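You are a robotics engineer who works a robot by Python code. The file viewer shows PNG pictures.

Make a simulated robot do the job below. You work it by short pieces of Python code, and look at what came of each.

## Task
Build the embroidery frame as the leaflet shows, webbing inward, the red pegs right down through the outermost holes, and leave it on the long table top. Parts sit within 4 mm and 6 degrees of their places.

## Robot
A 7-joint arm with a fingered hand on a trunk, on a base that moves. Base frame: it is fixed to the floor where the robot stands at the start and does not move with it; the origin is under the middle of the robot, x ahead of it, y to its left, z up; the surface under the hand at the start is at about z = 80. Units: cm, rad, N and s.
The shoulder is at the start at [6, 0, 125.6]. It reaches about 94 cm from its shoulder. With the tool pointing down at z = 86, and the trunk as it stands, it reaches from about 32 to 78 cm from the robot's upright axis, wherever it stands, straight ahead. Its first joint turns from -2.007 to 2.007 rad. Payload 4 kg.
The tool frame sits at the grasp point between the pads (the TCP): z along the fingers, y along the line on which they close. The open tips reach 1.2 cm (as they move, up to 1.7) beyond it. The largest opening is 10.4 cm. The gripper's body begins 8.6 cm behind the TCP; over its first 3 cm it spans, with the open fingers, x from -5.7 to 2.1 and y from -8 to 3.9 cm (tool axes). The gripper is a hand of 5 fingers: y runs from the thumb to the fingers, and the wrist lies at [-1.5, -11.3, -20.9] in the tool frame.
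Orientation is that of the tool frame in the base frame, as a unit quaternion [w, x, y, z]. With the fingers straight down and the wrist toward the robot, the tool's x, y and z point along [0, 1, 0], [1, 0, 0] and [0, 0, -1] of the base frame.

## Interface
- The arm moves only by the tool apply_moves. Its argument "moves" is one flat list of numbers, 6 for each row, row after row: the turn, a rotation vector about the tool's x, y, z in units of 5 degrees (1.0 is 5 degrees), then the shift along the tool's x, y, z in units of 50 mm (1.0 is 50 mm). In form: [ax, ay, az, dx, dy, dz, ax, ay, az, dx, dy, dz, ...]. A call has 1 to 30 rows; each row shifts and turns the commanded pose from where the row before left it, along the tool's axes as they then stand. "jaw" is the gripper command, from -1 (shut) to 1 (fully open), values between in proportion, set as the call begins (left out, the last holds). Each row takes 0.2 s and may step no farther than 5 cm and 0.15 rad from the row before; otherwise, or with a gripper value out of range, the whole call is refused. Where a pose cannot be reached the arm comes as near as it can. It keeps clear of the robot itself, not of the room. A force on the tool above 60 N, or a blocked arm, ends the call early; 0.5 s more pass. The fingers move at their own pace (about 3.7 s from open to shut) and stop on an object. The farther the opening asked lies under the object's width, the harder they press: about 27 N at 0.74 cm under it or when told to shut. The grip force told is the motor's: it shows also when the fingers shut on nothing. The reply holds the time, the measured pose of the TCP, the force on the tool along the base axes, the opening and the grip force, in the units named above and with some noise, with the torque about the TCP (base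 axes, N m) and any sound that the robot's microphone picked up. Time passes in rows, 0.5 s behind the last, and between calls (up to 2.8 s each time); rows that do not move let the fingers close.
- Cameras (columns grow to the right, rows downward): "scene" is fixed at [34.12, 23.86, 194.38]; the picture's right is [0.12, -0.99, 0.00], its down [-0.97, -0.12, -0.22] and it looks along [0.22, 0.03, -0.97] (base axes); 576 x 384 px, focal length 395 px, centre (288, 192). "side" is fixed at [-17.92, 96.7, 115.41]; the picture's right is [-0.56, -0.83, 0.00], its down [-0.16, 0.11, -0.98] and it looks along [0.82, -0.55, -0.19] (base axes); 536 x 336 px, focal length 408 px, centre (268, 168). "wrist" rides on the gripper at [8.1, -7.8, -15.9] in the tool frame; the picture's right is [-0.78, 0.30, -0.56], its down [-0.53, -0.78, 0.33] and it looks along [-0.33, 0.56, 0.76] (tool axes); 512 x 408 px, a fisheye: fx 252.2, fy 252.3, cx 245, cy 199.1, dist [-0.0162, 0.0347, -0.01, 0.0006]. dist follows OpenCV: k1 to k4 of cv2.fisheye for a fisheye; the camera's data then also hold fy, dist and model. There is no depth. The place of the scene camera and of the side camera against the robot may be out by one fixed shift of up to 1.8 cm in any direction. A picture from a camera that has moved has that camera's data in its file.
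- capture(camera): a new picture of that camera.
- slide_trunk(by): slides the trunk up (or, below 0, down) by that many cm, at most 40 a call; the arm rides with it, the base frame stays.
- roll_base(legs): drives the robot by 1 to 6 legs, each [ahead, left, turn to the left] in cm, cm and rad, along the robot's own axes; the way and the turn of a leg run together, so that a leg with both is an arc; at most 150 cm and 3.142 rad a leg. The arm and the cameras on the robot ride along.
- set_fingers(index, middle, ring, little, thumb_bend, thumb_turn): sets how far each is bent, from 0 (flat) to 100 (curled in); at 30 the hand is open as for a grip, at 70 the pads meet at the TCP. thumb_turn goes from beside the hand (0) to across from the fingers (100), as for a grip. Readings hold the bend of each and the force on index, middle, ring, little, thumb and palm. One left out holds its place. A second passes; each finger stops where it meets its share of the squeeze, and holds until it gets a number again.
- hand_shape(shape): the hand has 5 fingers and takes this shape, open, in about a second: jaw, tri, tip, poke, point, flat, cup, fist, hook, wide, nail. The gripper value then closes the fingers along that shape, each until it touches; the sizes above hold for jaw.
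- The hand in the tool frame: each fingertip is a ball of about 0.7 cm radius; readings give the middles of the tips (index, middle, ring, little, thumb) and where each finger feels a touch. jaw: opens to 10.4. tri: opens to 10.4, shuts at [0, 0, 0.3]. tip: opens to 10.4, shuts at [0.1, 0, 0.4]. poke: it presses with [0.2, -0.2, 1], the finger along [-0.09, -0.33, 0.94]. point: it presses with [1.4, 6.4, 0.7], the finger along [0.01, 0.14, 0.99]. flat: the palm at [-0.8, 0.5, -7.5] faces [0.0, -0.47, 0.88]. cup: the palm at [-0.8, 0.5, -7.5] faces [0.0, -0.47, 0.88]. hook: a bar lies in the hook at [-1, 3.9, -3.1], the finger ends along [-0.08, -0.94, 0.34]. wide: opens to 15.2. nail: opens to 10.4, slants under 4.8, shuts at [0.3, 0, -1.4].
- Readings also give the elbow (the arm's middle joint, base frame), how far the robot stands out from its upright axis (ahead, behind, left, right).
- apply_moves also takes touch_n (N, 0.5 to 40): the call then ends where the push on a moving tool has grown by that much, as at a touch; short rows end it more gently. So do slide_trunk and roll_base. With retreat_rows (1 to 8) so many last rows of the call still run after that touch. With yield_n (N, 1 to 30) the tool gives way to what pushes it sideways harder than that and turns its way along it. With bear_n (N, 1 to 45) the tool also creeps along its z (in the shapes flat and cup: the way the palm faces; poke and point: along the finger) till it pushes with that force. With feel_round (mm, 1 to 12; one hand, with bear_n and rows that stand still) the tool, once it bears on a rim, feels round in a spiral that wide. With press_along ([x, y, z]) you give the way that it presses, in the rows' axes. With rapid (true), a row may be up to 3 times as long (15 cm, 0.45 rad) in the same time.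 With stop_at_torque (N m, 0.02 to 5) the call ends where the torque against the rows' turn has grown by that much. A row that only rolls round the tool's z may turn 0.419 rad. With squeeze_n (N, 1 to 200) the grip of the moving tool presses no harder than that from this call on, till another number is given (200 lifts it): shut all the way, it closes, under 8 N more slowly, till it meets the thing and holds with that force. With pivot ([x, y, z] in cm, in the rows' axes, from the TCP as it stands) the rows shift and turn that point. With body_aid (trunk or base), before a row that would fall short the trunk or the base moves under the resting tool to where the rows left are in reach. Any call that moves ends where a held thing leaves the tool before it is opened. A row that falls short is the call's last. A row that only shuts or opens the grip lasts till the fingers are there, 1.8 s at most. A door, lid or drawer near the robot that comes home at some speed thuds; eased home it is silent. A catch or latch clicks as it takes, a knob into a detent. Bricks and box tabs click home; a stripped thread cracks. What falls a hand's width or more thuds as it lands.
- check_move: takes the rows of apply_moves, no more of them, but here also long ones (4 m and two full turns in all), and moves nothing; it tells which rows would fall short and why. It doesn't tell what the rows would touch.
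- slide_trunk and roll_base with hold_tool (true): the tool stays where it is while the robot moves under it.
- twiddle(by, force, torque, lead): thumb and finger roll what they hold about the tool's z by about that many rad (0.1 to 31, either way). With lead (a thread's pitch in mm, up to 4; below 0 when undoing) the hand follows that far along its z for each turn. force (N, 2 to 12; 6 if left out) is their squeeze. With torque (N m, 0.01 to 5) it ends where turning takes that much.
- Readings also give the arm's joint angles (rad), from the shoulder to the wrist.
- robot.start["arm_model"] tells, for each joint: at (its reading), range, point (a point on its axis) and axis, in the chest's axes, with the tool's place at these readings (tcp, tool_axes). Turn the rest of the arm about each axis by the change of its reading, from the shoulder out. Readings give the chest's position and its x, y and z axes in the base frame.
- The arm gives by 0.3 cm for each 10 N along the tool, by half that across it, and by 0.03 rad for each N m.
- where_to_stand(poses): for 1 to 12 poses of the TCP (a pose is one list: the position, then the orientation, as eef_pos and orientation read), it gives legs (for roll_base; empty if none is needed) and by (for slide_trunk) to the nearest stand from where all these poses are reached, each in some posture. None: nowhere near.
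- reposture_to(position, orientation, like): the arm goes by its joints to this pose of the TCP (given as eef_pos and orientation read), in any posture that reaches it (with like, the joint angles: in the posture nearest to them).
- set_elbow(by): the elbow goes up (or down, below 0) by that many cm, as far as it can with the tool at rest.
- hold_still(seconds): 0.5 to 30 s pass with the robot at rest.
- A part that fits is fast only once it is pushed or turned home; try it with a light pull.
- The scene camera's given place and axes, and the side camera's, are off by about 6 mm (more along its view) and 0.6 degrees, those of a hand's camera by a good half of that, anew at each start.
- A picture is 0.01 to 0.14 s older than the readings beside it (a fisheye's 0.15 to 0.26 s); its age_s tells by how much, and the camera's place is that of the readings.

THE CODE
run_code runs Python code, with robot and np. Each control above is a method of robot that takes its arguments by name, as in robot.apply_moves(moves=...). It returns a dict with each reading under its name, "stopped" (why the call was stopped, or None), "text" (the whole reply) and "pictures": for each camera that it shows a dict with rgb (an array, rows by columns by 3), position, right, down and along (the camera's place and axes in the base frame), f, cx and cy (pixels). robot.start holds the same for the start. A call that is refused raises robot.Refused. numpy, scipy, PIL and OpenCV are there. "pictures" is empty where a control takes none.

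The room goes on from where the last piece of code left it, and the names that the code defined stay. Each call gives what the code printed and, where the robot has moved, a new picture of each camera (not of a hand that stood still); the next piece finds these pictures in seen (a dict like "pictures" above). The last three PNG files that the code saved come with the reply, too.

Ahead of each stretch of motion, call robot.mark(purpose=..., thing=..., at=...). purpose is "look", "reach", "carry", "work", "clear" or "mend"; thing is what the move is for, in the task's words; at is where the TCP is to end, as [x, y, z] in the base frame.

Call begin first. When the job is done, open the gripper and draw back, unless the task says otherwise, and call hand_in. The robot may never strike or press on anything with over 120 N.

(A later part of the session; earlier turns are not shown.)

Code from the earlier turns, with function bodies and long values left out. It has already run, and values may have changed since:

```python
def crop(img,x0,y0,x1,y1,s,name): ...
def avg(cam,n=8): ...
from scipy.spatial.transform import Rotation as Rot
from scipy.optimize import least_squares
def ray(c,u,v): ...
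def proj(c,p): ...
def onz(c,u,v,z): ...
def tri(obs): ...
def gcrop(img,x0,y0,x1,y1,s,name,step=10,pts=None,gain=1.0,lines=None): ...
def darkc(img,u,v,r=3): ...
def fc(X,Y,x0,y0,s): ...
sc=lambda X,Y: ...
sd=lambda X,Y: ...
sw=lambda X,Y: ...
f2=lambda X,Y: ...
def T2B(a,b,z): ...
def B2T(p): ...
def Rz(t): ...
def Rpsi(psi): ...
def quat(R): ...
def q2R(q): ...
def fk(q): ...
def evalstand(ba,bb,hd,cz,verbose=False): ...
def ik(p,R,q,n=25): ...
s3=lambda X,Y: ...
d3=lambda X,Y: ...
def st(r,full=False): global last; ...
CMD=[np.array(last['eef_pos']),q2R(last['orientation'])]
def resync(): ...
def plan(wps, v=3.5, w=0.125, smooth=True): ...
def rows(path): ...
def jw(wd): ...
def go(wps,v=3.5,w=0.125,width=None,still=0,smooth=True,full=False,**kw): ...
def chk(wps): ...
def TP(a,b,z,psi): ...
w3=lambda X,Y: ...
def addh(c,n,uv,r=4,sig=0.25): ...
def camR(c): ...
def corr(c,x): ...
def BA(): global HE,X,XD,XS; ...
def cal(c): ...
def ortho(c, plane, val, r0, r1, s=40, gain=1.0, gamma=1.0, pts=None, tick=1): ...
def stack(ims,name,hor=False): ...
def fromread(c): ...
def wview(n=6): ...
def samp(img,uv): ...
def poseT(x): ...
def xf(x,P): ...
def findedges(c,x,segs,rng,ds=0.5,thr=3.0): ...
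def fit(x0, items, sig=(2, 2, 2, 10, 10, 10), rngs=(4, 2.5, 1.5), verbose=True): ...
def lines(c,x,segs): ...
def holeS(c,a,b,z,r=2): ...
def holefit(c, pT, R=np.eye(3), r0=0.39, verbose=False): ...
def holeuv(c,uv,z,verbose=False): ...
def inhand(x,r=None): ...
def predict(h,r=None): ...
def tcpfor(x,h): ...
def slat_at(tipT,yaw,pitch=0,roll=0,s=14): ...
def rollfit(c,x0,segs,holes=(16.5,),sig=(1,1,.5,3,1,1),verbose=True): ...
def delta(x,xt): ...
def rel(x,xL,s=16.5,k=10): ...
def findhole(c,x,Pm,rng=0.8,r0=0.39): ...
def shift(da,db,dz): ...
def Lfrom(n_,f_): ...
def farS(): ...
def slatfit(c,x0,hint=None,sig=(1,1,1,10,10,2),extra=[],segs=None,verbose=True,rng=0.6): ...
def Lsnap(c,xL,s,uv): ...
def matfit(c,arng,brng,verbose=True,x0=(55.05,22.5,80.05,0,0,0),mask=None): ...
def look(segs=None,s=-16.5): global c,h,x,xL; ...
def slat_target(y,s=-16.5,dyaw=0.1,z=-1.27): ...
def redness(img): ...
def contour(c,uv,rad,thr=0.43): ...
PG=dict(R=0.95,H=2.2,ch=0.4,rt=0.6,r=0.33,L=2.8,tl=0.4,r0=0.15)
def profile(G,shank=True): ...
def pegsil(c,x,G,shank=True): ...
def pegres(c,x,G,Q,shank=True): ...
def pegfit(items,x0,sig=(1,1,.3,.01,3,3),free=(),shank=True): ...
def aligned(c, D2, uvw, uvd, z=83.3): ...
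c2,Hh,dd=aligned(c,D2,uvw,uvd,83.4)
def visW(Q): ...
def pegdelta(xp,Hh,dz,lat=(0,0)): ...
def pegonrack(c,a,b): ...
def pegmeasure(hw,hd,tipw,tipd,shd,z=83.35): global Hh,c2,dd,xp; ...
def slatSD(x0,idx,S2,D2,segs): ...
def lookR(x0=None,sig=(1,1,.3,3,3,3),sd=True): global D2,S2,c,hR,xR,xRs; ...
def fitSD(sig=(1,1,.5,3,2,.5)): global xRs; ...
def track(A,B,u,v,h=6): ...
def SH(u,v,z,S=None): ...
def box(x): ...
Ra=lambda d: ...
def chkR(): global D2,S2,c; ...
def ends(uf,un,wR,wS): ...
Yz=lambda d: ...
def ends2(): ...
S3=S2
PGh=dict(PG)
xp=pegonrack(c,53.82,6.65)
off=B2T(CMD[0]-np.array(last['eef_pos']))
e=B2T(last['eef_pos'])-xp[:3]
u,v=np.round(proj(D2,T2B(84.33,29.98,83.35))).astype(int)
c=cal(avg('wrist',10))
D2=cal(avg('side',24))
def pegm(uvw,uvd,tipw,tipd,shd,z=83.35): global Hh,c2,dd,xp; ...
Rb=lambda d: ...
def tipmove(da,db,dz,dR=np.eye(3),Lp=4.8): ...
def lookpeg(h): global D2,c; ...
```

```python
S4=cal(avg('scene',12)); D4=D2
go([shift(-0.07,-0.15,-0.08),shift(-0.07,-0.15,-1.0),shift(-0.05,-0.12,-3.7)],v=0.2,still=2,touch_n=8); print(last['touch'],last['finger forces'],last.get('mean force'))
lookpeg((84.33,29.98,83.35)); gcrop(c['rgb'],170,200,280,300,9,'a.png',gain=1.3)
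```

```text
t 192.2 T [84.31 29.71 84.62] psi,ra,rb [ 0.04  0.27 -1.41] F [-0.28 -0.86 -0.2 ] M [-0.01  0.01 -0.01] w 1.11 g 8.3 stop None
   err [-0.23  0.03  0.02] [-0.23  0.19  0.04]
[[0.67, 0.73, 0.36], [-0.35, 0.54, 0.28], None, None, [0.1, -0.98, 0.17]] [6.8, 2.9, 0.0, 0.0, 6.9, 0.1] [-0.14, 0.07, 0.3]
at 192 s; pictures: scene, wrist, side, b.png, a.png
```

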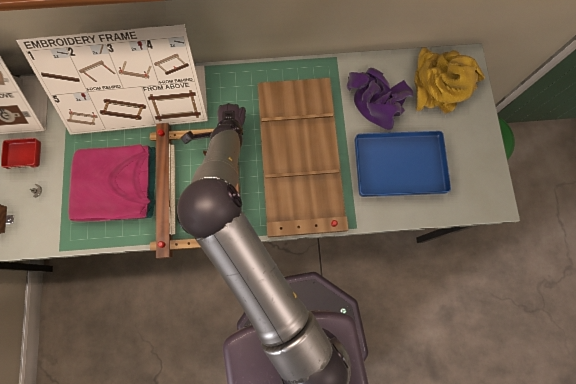

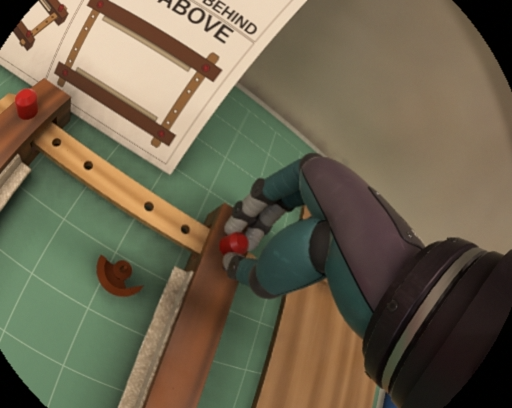

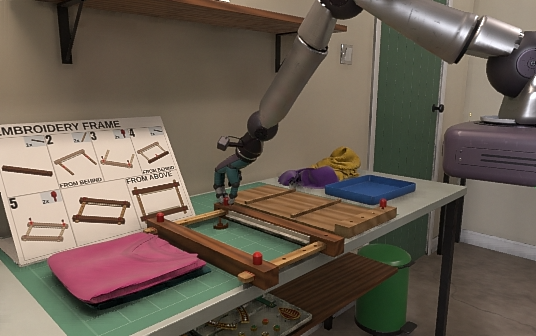

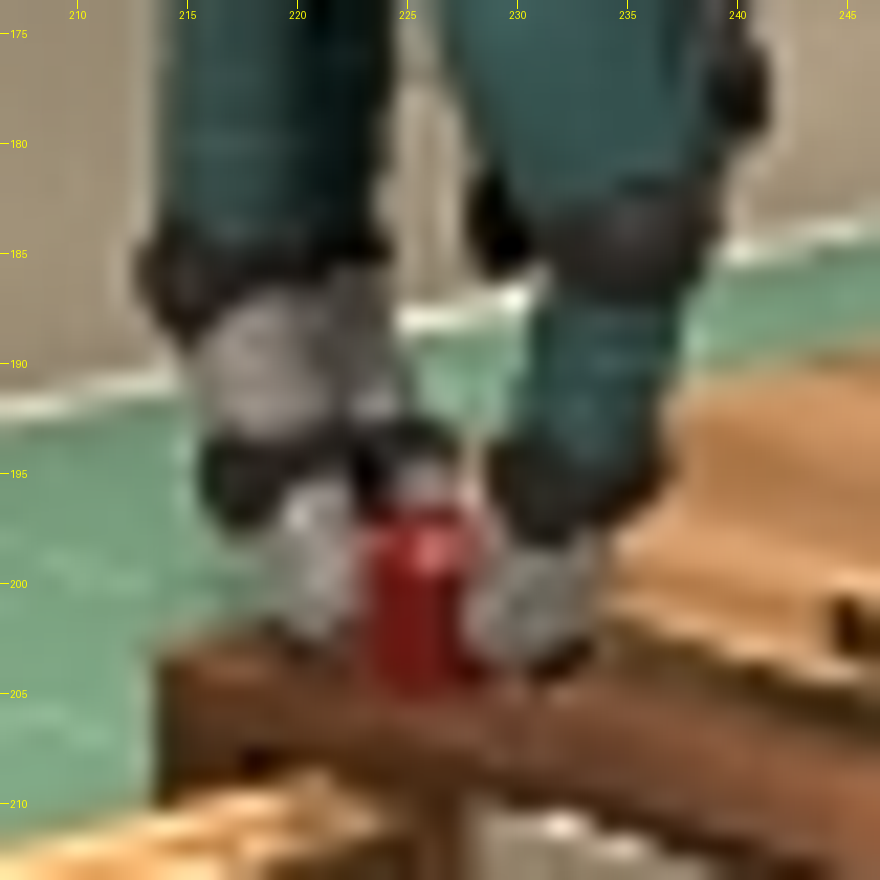

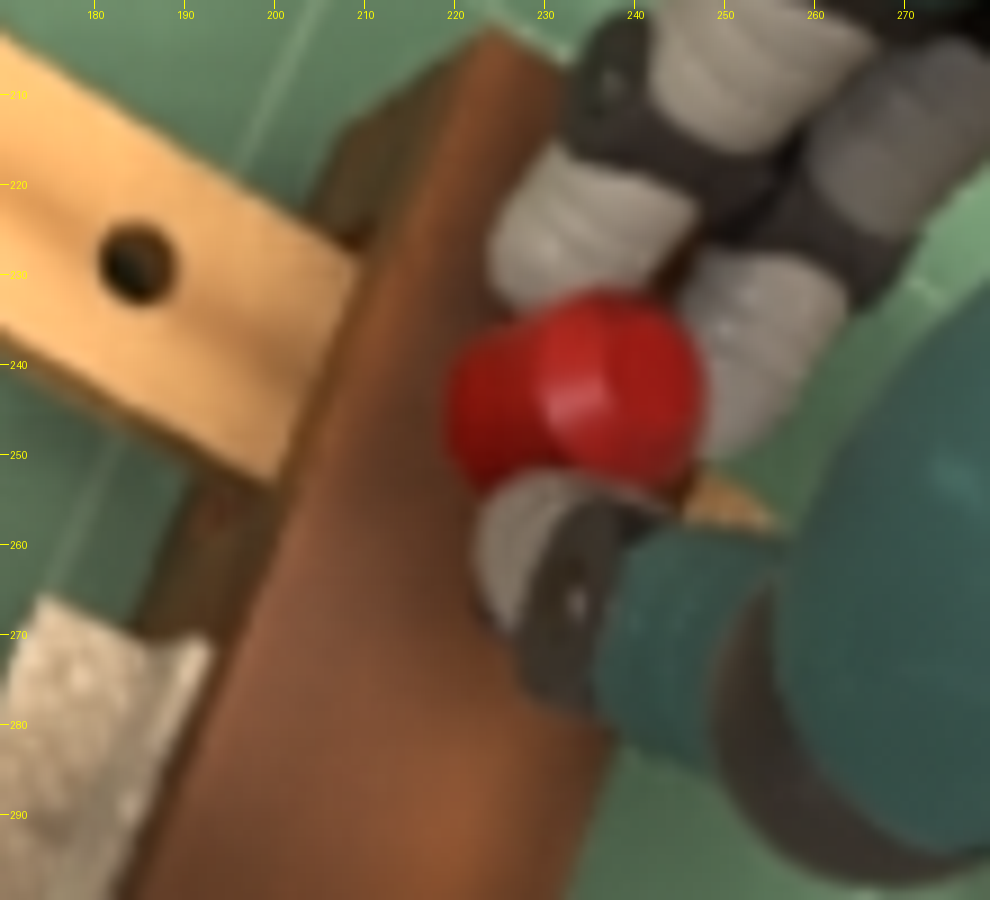

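```python
go([shift(0.02,0,-0.5)],v=0.1,touch_n=6); print(last['touch'],last['finger forces'],last.get('sound'))
robot.mark(purpose='clear',thing='third red peg',at=list(T2B(84.2,29.7,88.3)))
go([shift(0,0,0.15)],still=3,width=3.1)
lookpeg((84.33,29.98,83.35)); gcrop(c['rgb'],170,200,280,300,9,'a.png',gain=1.3)
xs=np.r_[Hh,0,0,0]
gcrop(D2['rgb'],210,188,242,214,30,'c.png',gain=1.8,lines=[l for _,l in pegsil(D2,xs,dict(PG,R=.87),False)])
```

```text
t 194.2 T [84.35 29.74 84.57] psi,ra,rb [ 0.04  0.27 -1.41] F [-0.39 -0.43  0.9 ] M [-0.03 -0.    0.03] w 1.1 g 12.0 stop stopped in row 7: the force on the tool changed by as much as was asked; the commanded pose now lies on the row's line, as far along as the tool got
[[0.61, 0.84, 0.44], [-0.39, 0.45, 0.64], None, None, [0.05, -0.92, 0.19]] [9.2, 5.8, 0.1, 0.1, 10.0, 0.1] None
t 195.6 T [84.33 29.76 84.6 ] psi,ra,rb [ 0.04  0.27 -1.41] F [-0.29 -0.45  0.9 ] M [0.   0.07 0.04] w 3.15 g 0.1 stop None
   err [-0.03  0.02 -0.12] [0. 0. 0.]
at 196 s; pictures: scene, wrist, side, b.png, a.png, c.png
```

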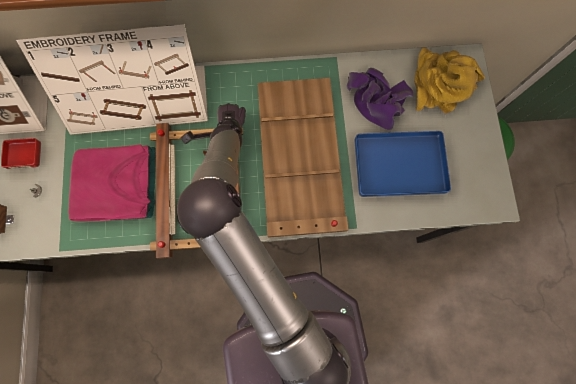

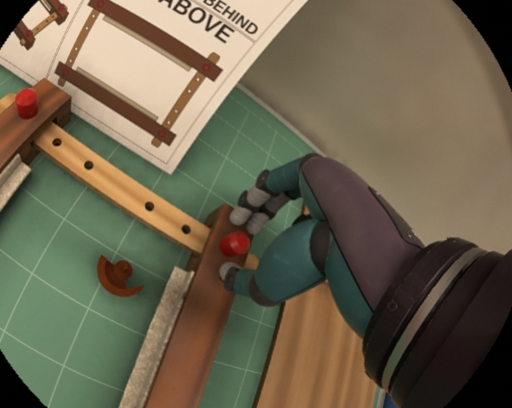

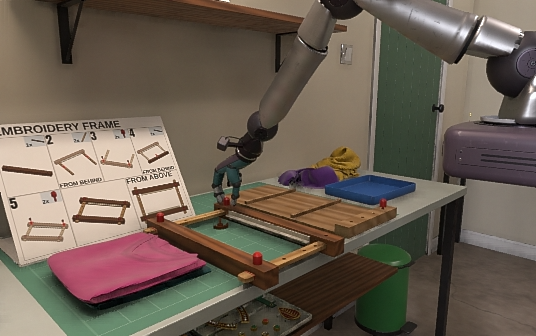

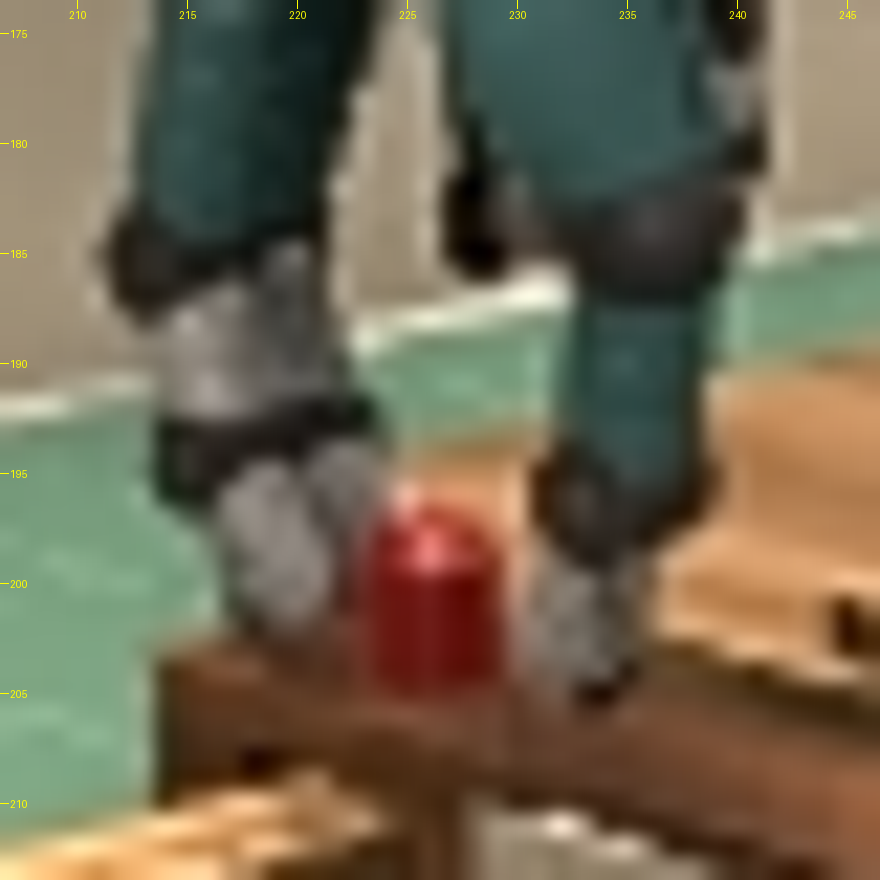

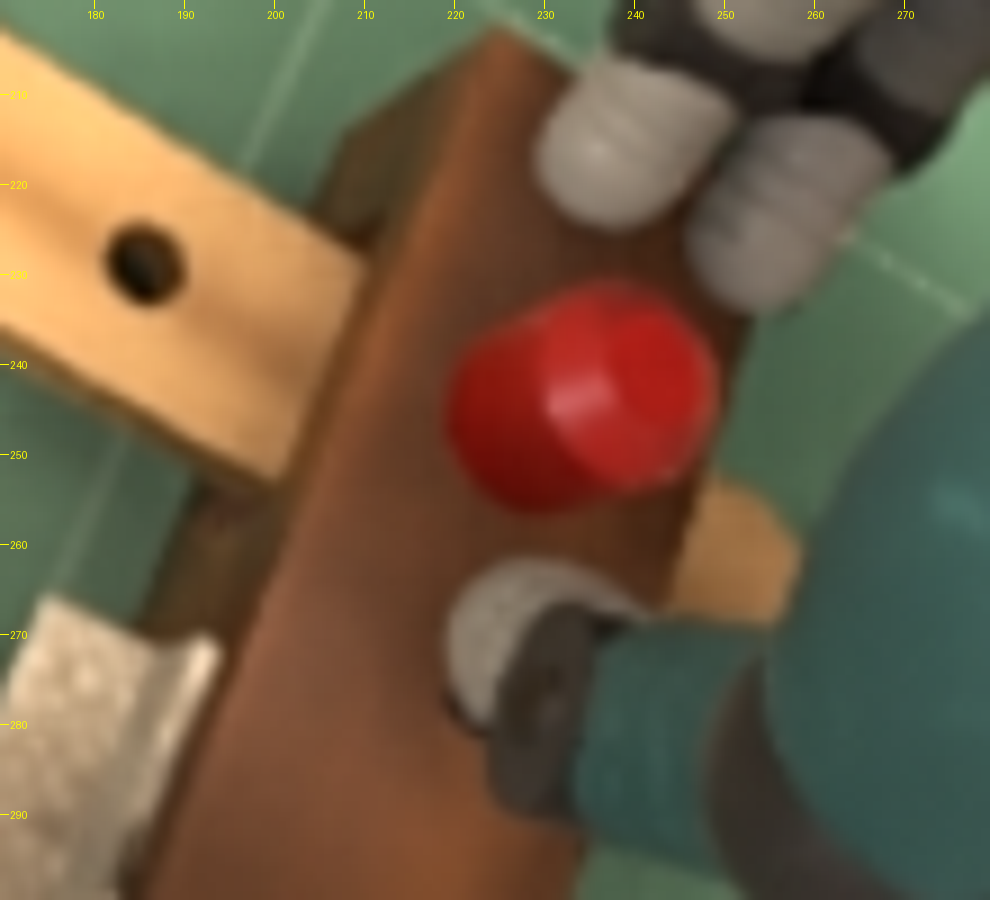

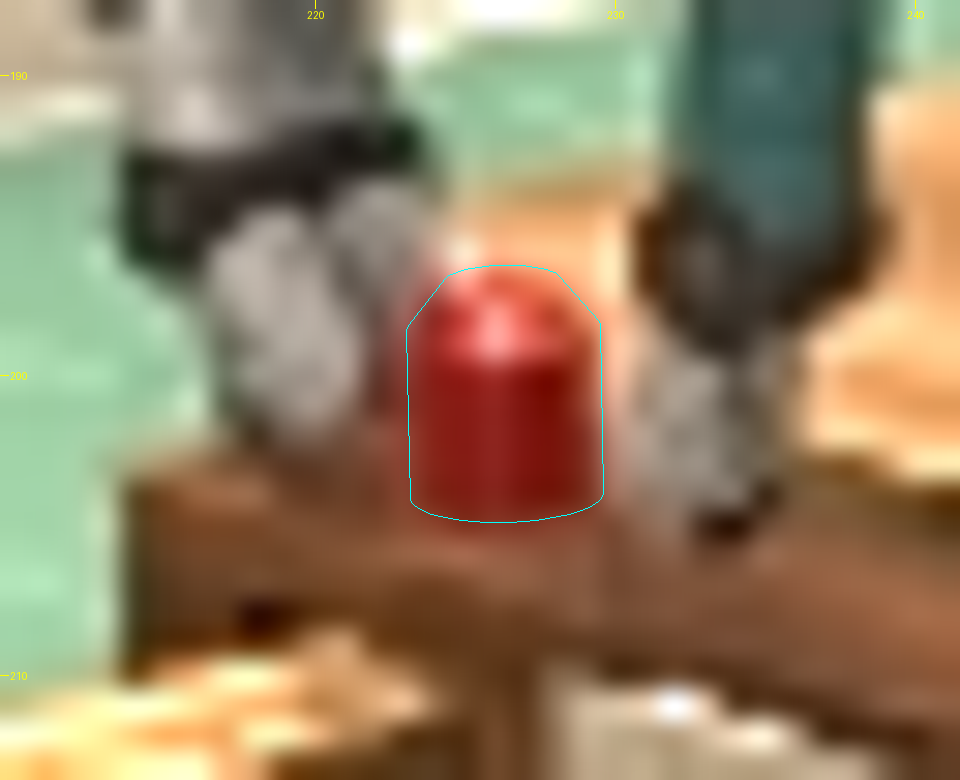

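```python
go([shift(-0.05,0,3.4)],v=1.0)
robot.mark(purpose='reach',thing='fourth red peg',at=list(T2B(53.8,1.55,84.85)))
go([TP(81,27,89.8,0),TP(56.5,4,90,0),TP(53.87,1.55,87.2,0)],v=3.5,width=3.2,still=2)
c=cal(wview()); D2=cal(avg('side',10)); S2=cal(avg('scene',16))
PG.update(H=2.05,R=0.87)
xp=pegonrack(c,53.82,1.65); print(xp)
gcrop(D2['rgb'],290,175,410,265,9,'b.png')
ortho(S2,'z',82.7,(44,92),(22,58),24,tick=2).save('c.png')
Rn=SH(234,239.2,83.3)[0]; sn=[SH(221.5,240.8,82.05)[0],SH(209,241.6,82.05)[0],SH(187.8,243,82.05)[0],SH(175.5,244,82.05)[0]]
print(Rn,np.array([s[1] for s in sn])-[3.5,7,13,16.5])
```

```text
t 197.3 T [84.45 29.63 87.93] psi,ra,rb [ 0.04  0.27 -1.41] F [-0.2   0.04 -0.2 ] M [-0.01 -0.02  0.01] w 3.04 g 0.1 stop None
   err [ 0.15 -0.11 -0.19] [0. 0. 0.]
t 201.4 T [54.    1.4  86.87] psi,ra,rb [ 0.21  0.45 -0.37] F [ 0.1  -0.02  0.7 ] M [-0.02  0.    0.01] w 3.08 g 0.1 stop None
   err [ 0.13 -0.15 -0.33] [ 0.45 -0.37  0.21]
mat [55.28 22.66 79.84  0.13 -0.03 -0.12] sd [0.05 0.05 0.1  0.11 0.17 0.12] n 99
peg [53.7   1.74 83.43  0.   -0.07 -0.  ] sd [0.02 0.02 0.03 0.01 0.54 0.47] {'R': np.float64(0.85)} med 0.18 tip [53.7   1.74 80.23]
[53.7   1.74 83.43  0.   -0.07 -0.  ]
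[51.47 29.86 83.3 ] [29.97 29.96 29.92 29.95]
at 201 s; pictures: scene, wrist, side, a.png, b.png, c.png
```

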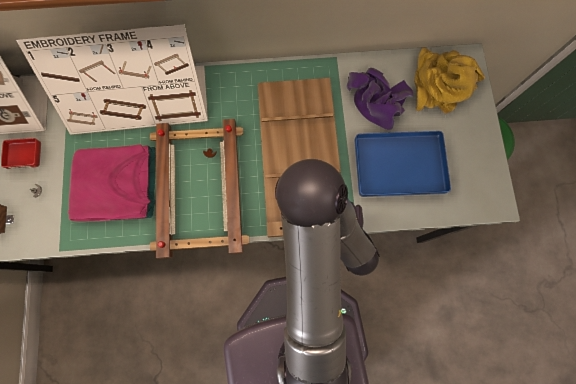

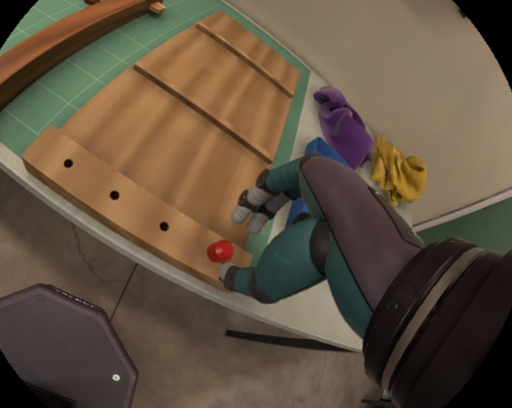

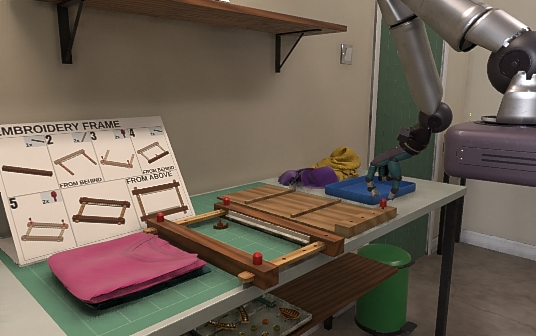

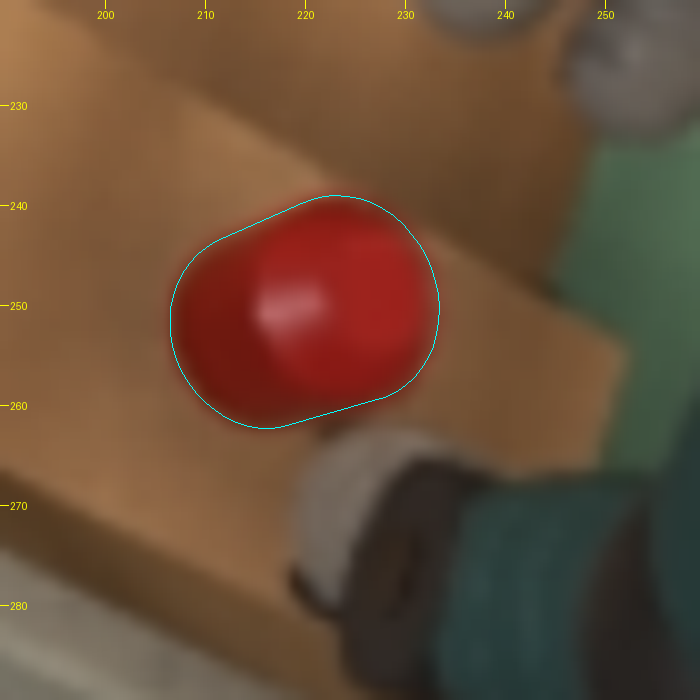

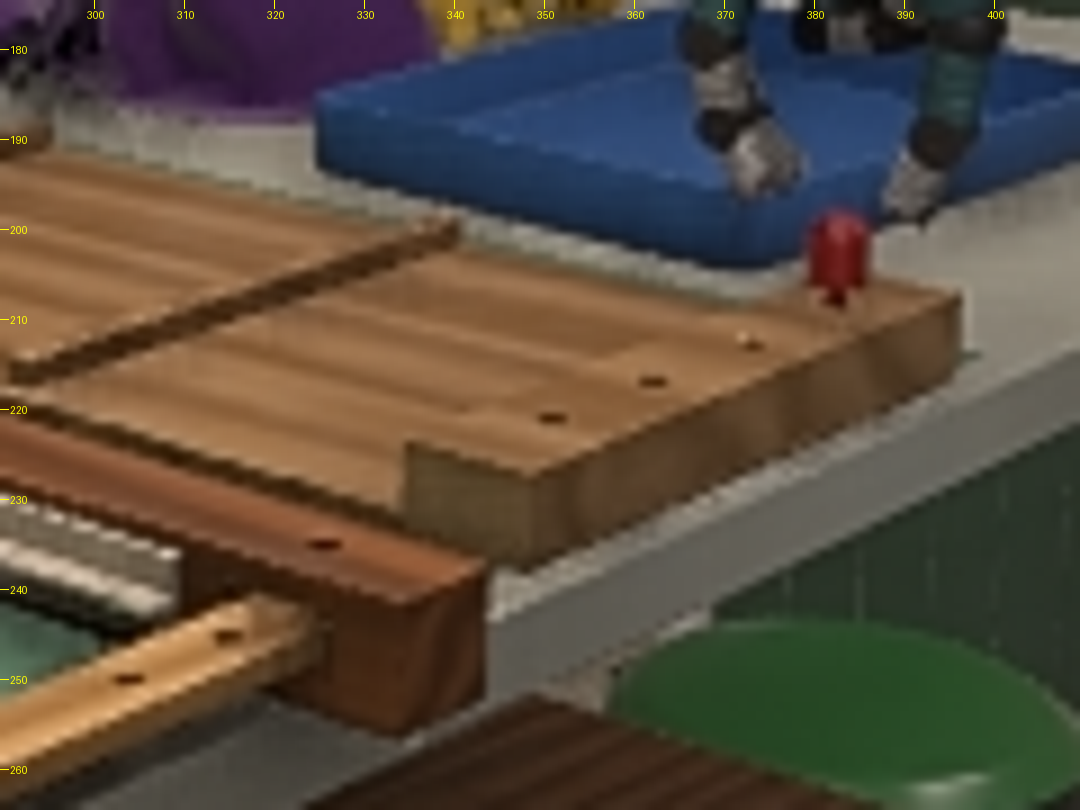

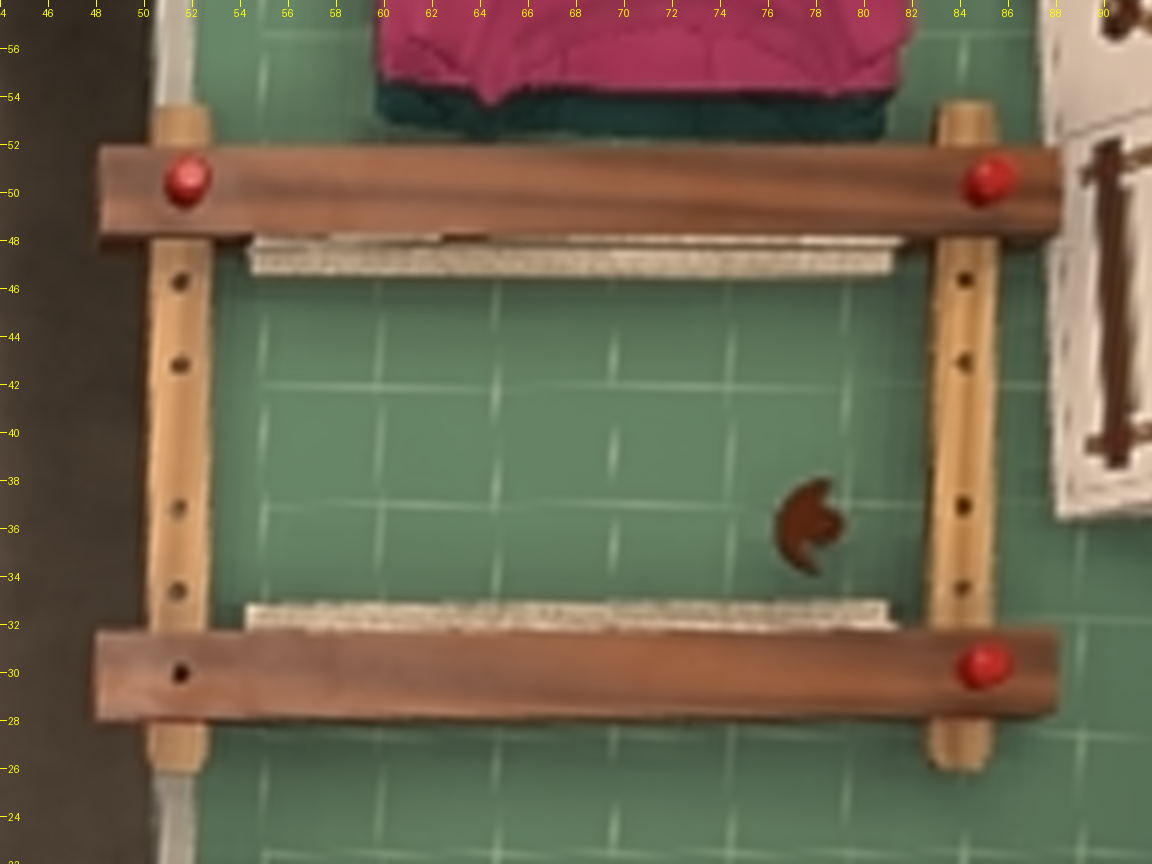

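```python
uvs=[holeuv(c,u,82.3) for u in ((68,163),(114.5,195),(164,226.5))]
for z in (82.0,82.2,82.4,82.6):
    H=np.array([B2T(onz(c,*u,z)) for u in uvs]); print(z,H[:,:2].ravel(),np.diff(H[:,1]),'next',H[2]+(H[2]-H[0])/2)
print([SH(u,v,82.5,S3)[0] for u,v in ((280.5,228),(298,226.4))])
print([B2T(onz(D2,*darkc(D2['rgb'],u,v,2),82.5)) for u,v in ((351,221),(362,217),(373,212.7))])
Qw=contour(c,(220,251),25,0.33)
for z in (83.1,83.25,83.4): pegfit([(c,Qw)],[53.8,1.65,z,0,0,0],sig=(1,1,.01,.01,.5,.5),free=('R',),shank=False)
```

```text
82.0 [53.93 16.97 53.93 11.81 53.96  6.64] [-5.17 -5.17] next [53.97  1.47 82.  ]
82.2 [53.85 16.9  53.85 11.78 53.88  6.66] [-5.12 -5.12] next [53.89  1.54 82.2 ]
82.4 [53.77 16.83 53.78 11.76 53.8   6.69] [-5.07 -5.07] next [53.82  1.62 82.4 ]
82.6 [53.7  16.75 53.7  11.73 53.73  6.71] [-5.02 -5.02] next [53.74  1.69 82.6 ]
[array([53.84, 16.65, 82.5 ]), array([53.86, 11.66, 82.5 ])]
[array([54.11, 16.17, 82.5 ]), array([53.85, 11.59, 82.5 ]), array([53.6,  6.7, 82.5])]
peg [53.83  1.6  83.1   0.   -0.07  0.03] sd [0.01 0.02 0.01 0.01 0.54 0.49] {'R': np.float64(0.87)} med 0.18 tip [53.84  1.6  79.9 ]
peg [53.77  1.66 83.25  0.   -0.07  0.02] sd [0.01 0.01 0.01 0.01 0.54 0.48] {'R': np.float64(0.86)} med 0.19 tip [53.78  1.67 80.05]
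peg [53.71  1.73 83.4   0.   -0.07 -0.  ] sd [0.01 0.01 0.01 0.01 0.54 0.47] {'R': np.float64(0.85)} med 0.18 tip [53.71  1.73 80.2 ]
at 201 s; pictures: none, as the robot has not moved
```

```python
xp=np.array([53.75,1.69,83.28,0,0,0])
off=B2T(CMD[0]-np.array(last['eef_pos']))
go([(T2B(*(xp[:3]+[0.0,0,1.6]+0.6*off)),CMD[1])],v=0.7)
e=B2T(last['eef_pos'])-xp[:3]; print('tcp-peg',e)
assert abs(e[0])<0.25 and abs(e[1])<0.25 and 1.3<e[2]<1.85
go([],still=5,jaw=-1,squeeze_n=12); print(last['touch'],last['fingertips'],last['finger forces'])
assert last['finger forces'][4]>5 and last['width']>0.5
robot.mark(purpose='carry',thing='fourth red peg',at=list(T2B(51.5,29.75,88.5)))
go([shift(0.0,0.03,4.2)],v=0.8); print(last['touch'],last['finger forces'])
assert last['finger forces'][4]>5 and last['width']>0.5
go([TP(53.5,6,90,0),TP(51.7,27,89.6,0),TP(51.5,29.7,88.6,0)],v=3,still=2)
PG.update(PGh)
lookpeg((51.47,29.87,83.3)); gcrop(c['rgb'],195,215,265,275,14,'c.png',step=5)
```

```text
t 202.8 T [53.91  1.78 84.68] psi,ra,rb [ 0.21  0.45 -0.37] F [ 0.59 -0.12  0.5 ] M [0.04 0.   0.  ] w 3.08 g 0.0 stop None
   err [ 0.24  0.   -0.4 ] [ 0.45 -0.37  0.21]
tcp-peg [0.16 0.09 1.4 ]
t 205.3 T [53.86  1.81 84.68] psi,ra,rb [ 0.04  0.29 -0.35] F [-2.39  0.79  0.2 ] M [-0.02  0.    0.01] w 0.78 g 9.8 stop None
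   err [ 0.19  0.03 -0.4 ] [ 0.29 -0.35  0.05]
[[0.56, 0.75, 0.43], [-0.66, 0.88, 0.38], None, None, [-0.02, -0.67, 0.39]] [[0.97, 1.14, 0.43], [-0.89, 1.33, 0.34], [-2.56, -0.54, -6.57], [-3.71, -0.67, -7.01], [0.06, -1.2, 0.36]] [3.7, 6.4, 0.0, 0.0, 10.7, 0.0]
t 207.1 T [53.74  1.84 88.94] psi,ra,rb [ 0.12  0.45 -0.37] F [ 0.49 -0.1   0.8 ] M [-0.01  0.01  0.01] w 0.91 g 11.9 stop None
   err [ 0.07  0.04 -0.34] [ 0.45 -0.37  0.12]
[[0.5, 0.76, 0.27], [-0.52, 0.93, 0.41], None, None, [-0.05, -0.67, 0.25]] [6.1, 9.5, 0.0, 0.0, 11.9, 0.0]
t 210.7 T [51.71 29.56 88.51] psi,ra,rb [ 0.04  0.38 -0.28] F [-0.43 -0.63 -0.2 ] M [ 0.01 -0.03 -0.01] w 0.81 g 12.2 stop None
   err [ 0.21 -0.14 -0.09] [ 0.38 -0.28  0.05]
at 211 s; pictures: scene, wrist, side, a.png, b.png, c.png
```

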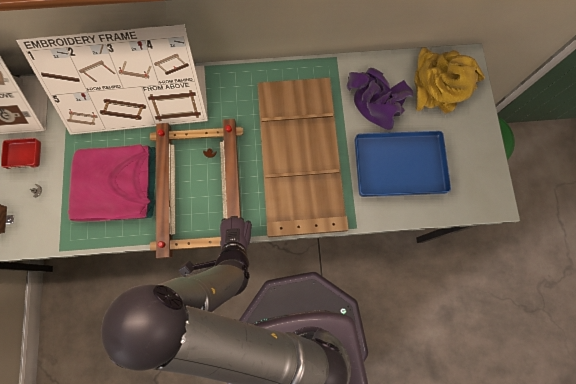

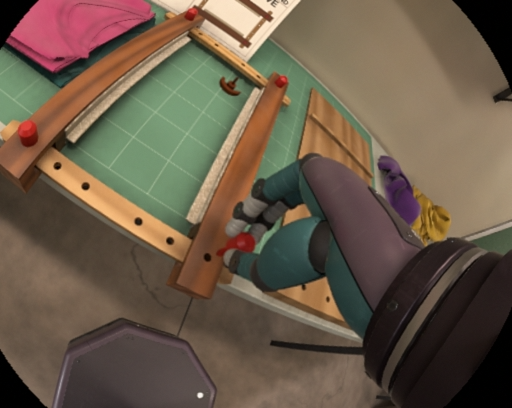

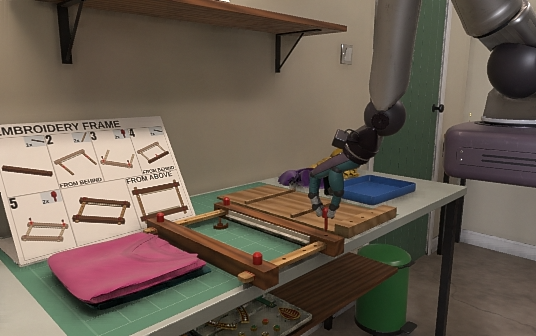

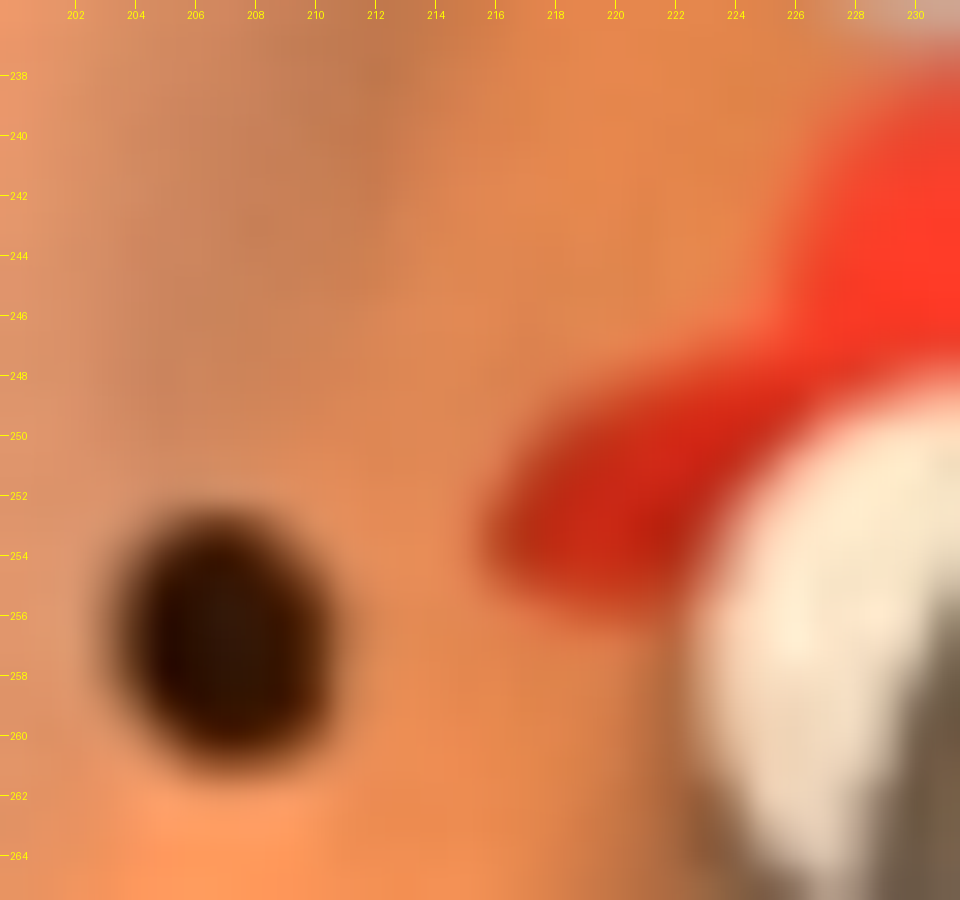

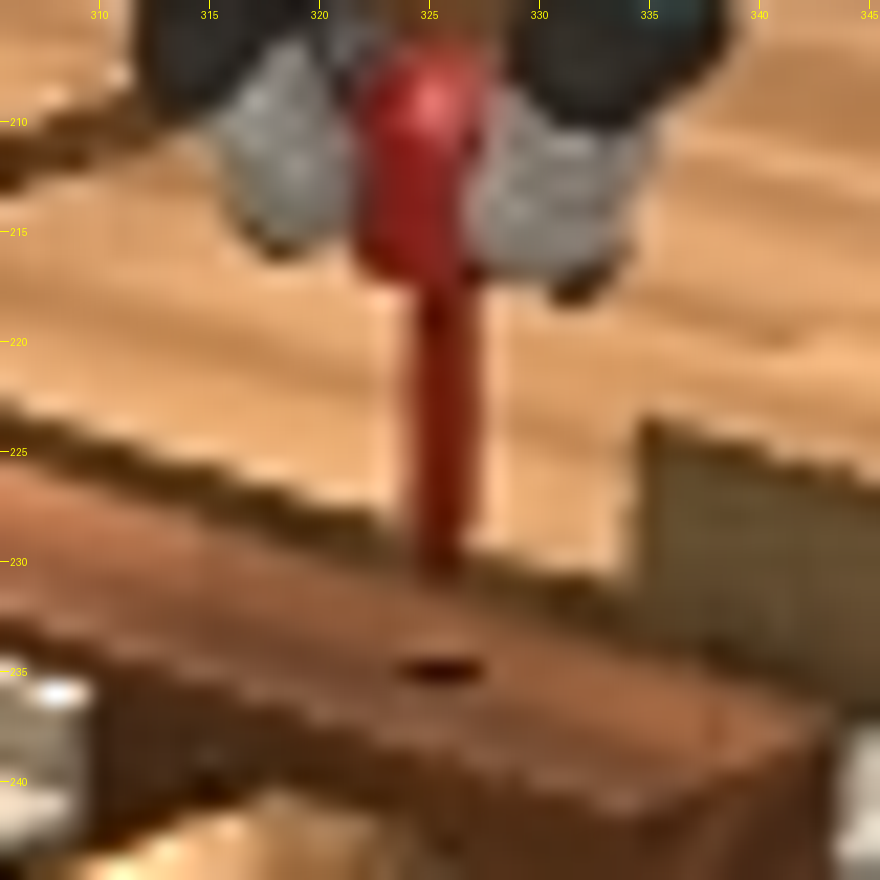

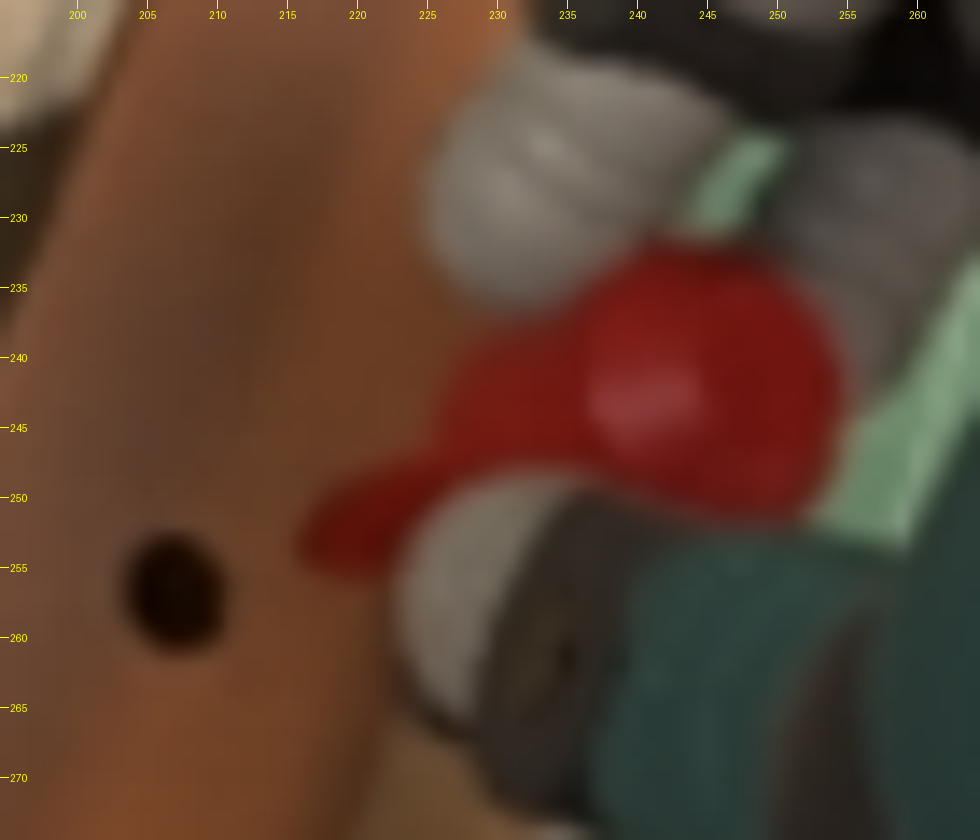

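```python
uvw=holeuv(c,(207.1,256.9),83.25,True); print(uvw,darkc(D2['rgb'],325.5,235,2))
pegm(uvw,(325.5,235.0),(216.9,253.6),(325.4,230.7),(325.7,218.0),z=83.3)
for u in ((170.5,242),(138.5,222),(86,186),(58,166)):
    uv=holeuv(c,u,82.0); print([B2T(onz(c,*uv,z))[:2] for z in (81.8,82.0,82.2)])
for h in (0.7,0.85,1.0,1.15): print(h,B2T(onz(c,216.9,253.6,83.25+h))-B2T(onz(c,*uvw,83.25)))
```

```text
hole [51.27 29.69 83.25] r 0.382 res 0.014
[207.11 256.91] [325.54 235.08]
hole [51.48 29.93 83.3 ] shift [0.23 0.22 0.  ]
peg [52.09 29.4  87.13  0.    1.65 -0.42] tip-hole [ 0.52 -0.55  0.63] by tips only [ 0.48 -0.53  0.71] in hand [ 0.15 -0.38 -1.38]
[array([51.36, 33.32]), array([51.29, 33.36]), array([51.23, 33.39])]
[array([51.4 , 36.86]), array([51.33, 36.87]), array([51.27, 36.87])]
[array([51.46, 42.93]), array([51.39, 42.88]), array([51.32, 42.83])]
[array([51.49, 46.47]), array([51.42, 46.4 ]), array([51.35, 46.32])]
0.7 [ 0.51 -0.52  0.7 ]
0.85 [ 0.45 -0.46  0.85]
1.0 [ 0.39 -0.4   1.  ]
1.15 [ 0.33 -0.34  1.15]
at 211 s; pictures: a.png, b.png, c.png
```

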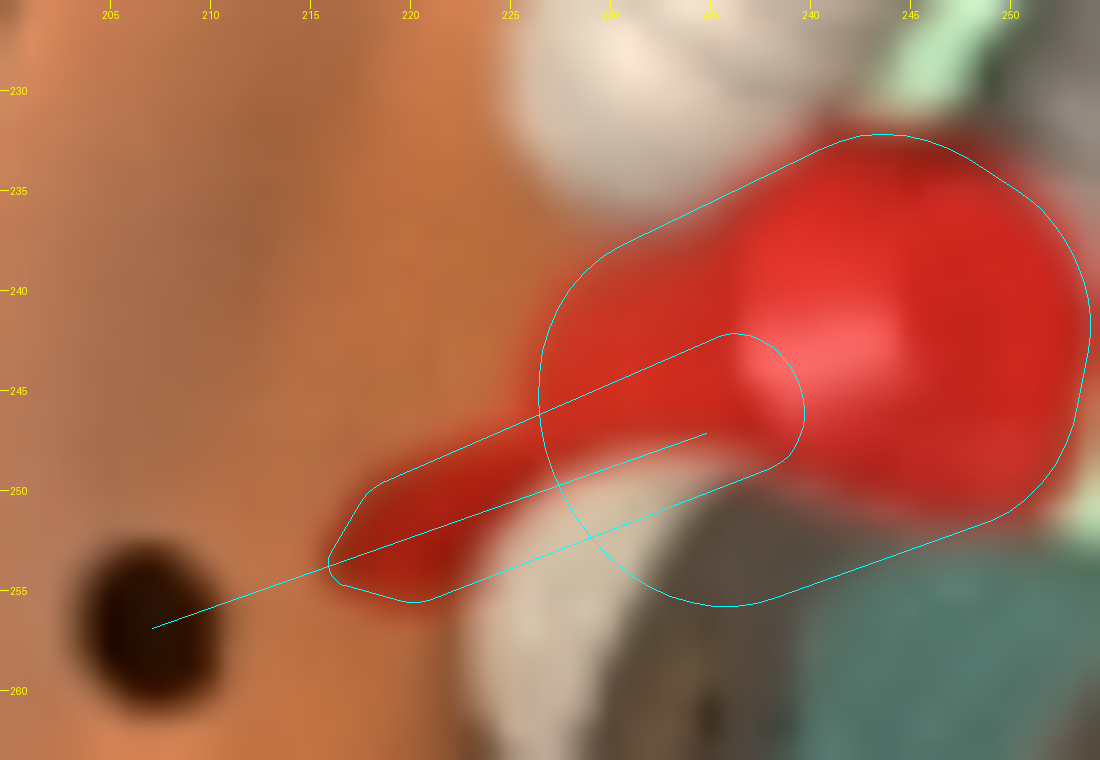

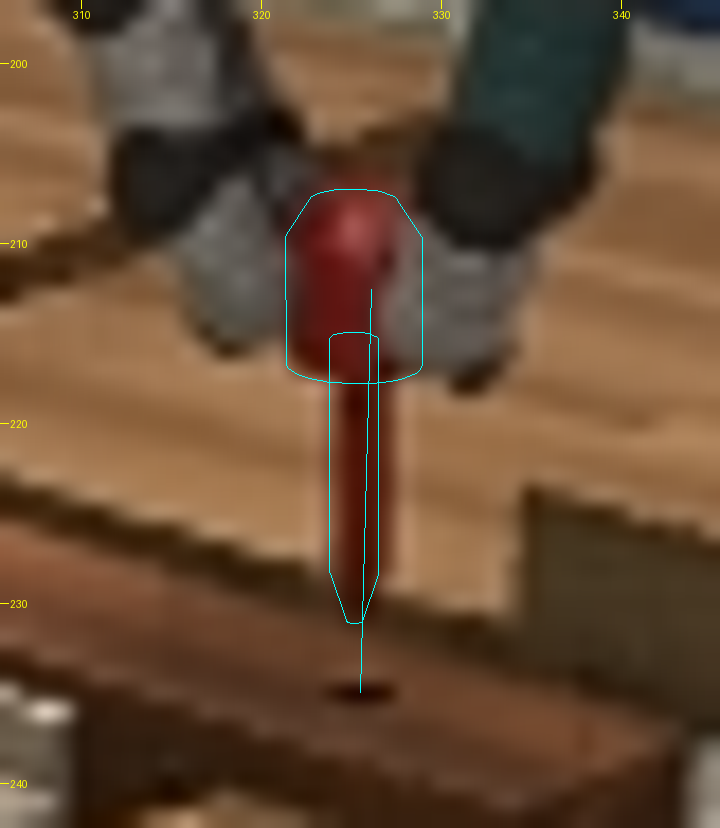

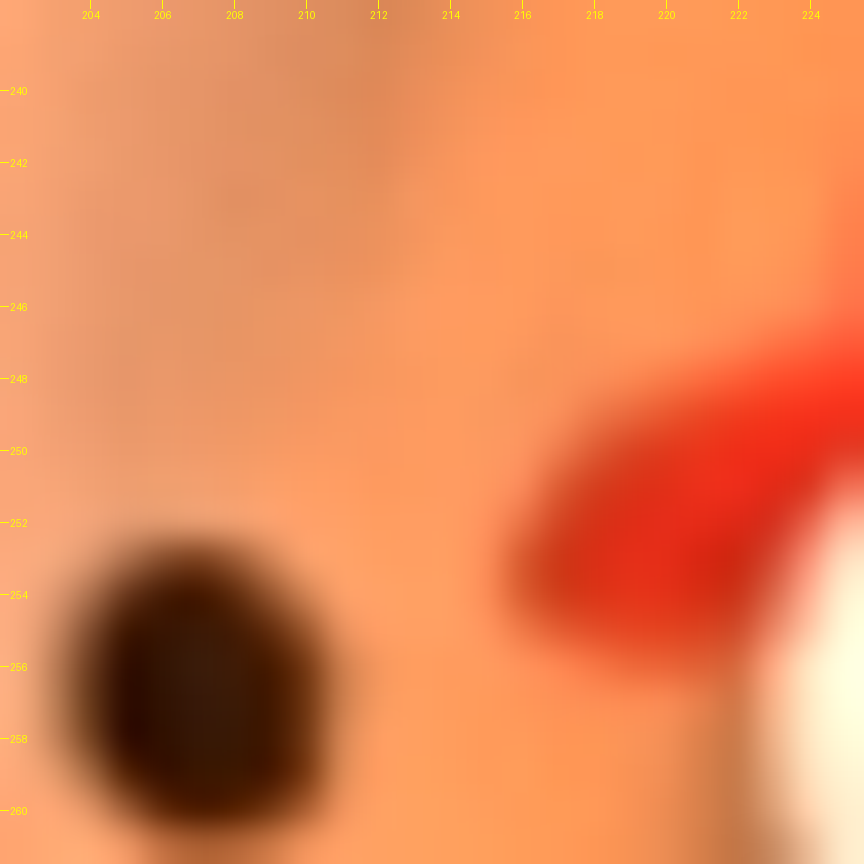

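```python
robot.mark(purpose='work',thing='fourth red peg',at=list(T2B(51.15,30.1,84.6)))
go([tipmove(-0.45,0.48,-0.2,Rb(-1.2)@Ra(0.3),4.6)],v=0.2,w=0.012,still=2,touch_n=5)
lookpeg((51.47,29.87,83.3))
```

```text
t 212.3 T [51.11 30.06 88.37] psi,ra,rb [-0.05  0.34 -1.5 ] F [ 0.67 -0.75  0.5 ] M [-0.   -0.02  0.02] w 0.81 g 12.3 stop None
   err [ 0.16 -0.1  -0.03] [ 0.04 -0.3  -0.05]
at 212 s; pictures: scene, wrist, side, a.png, b.png
```

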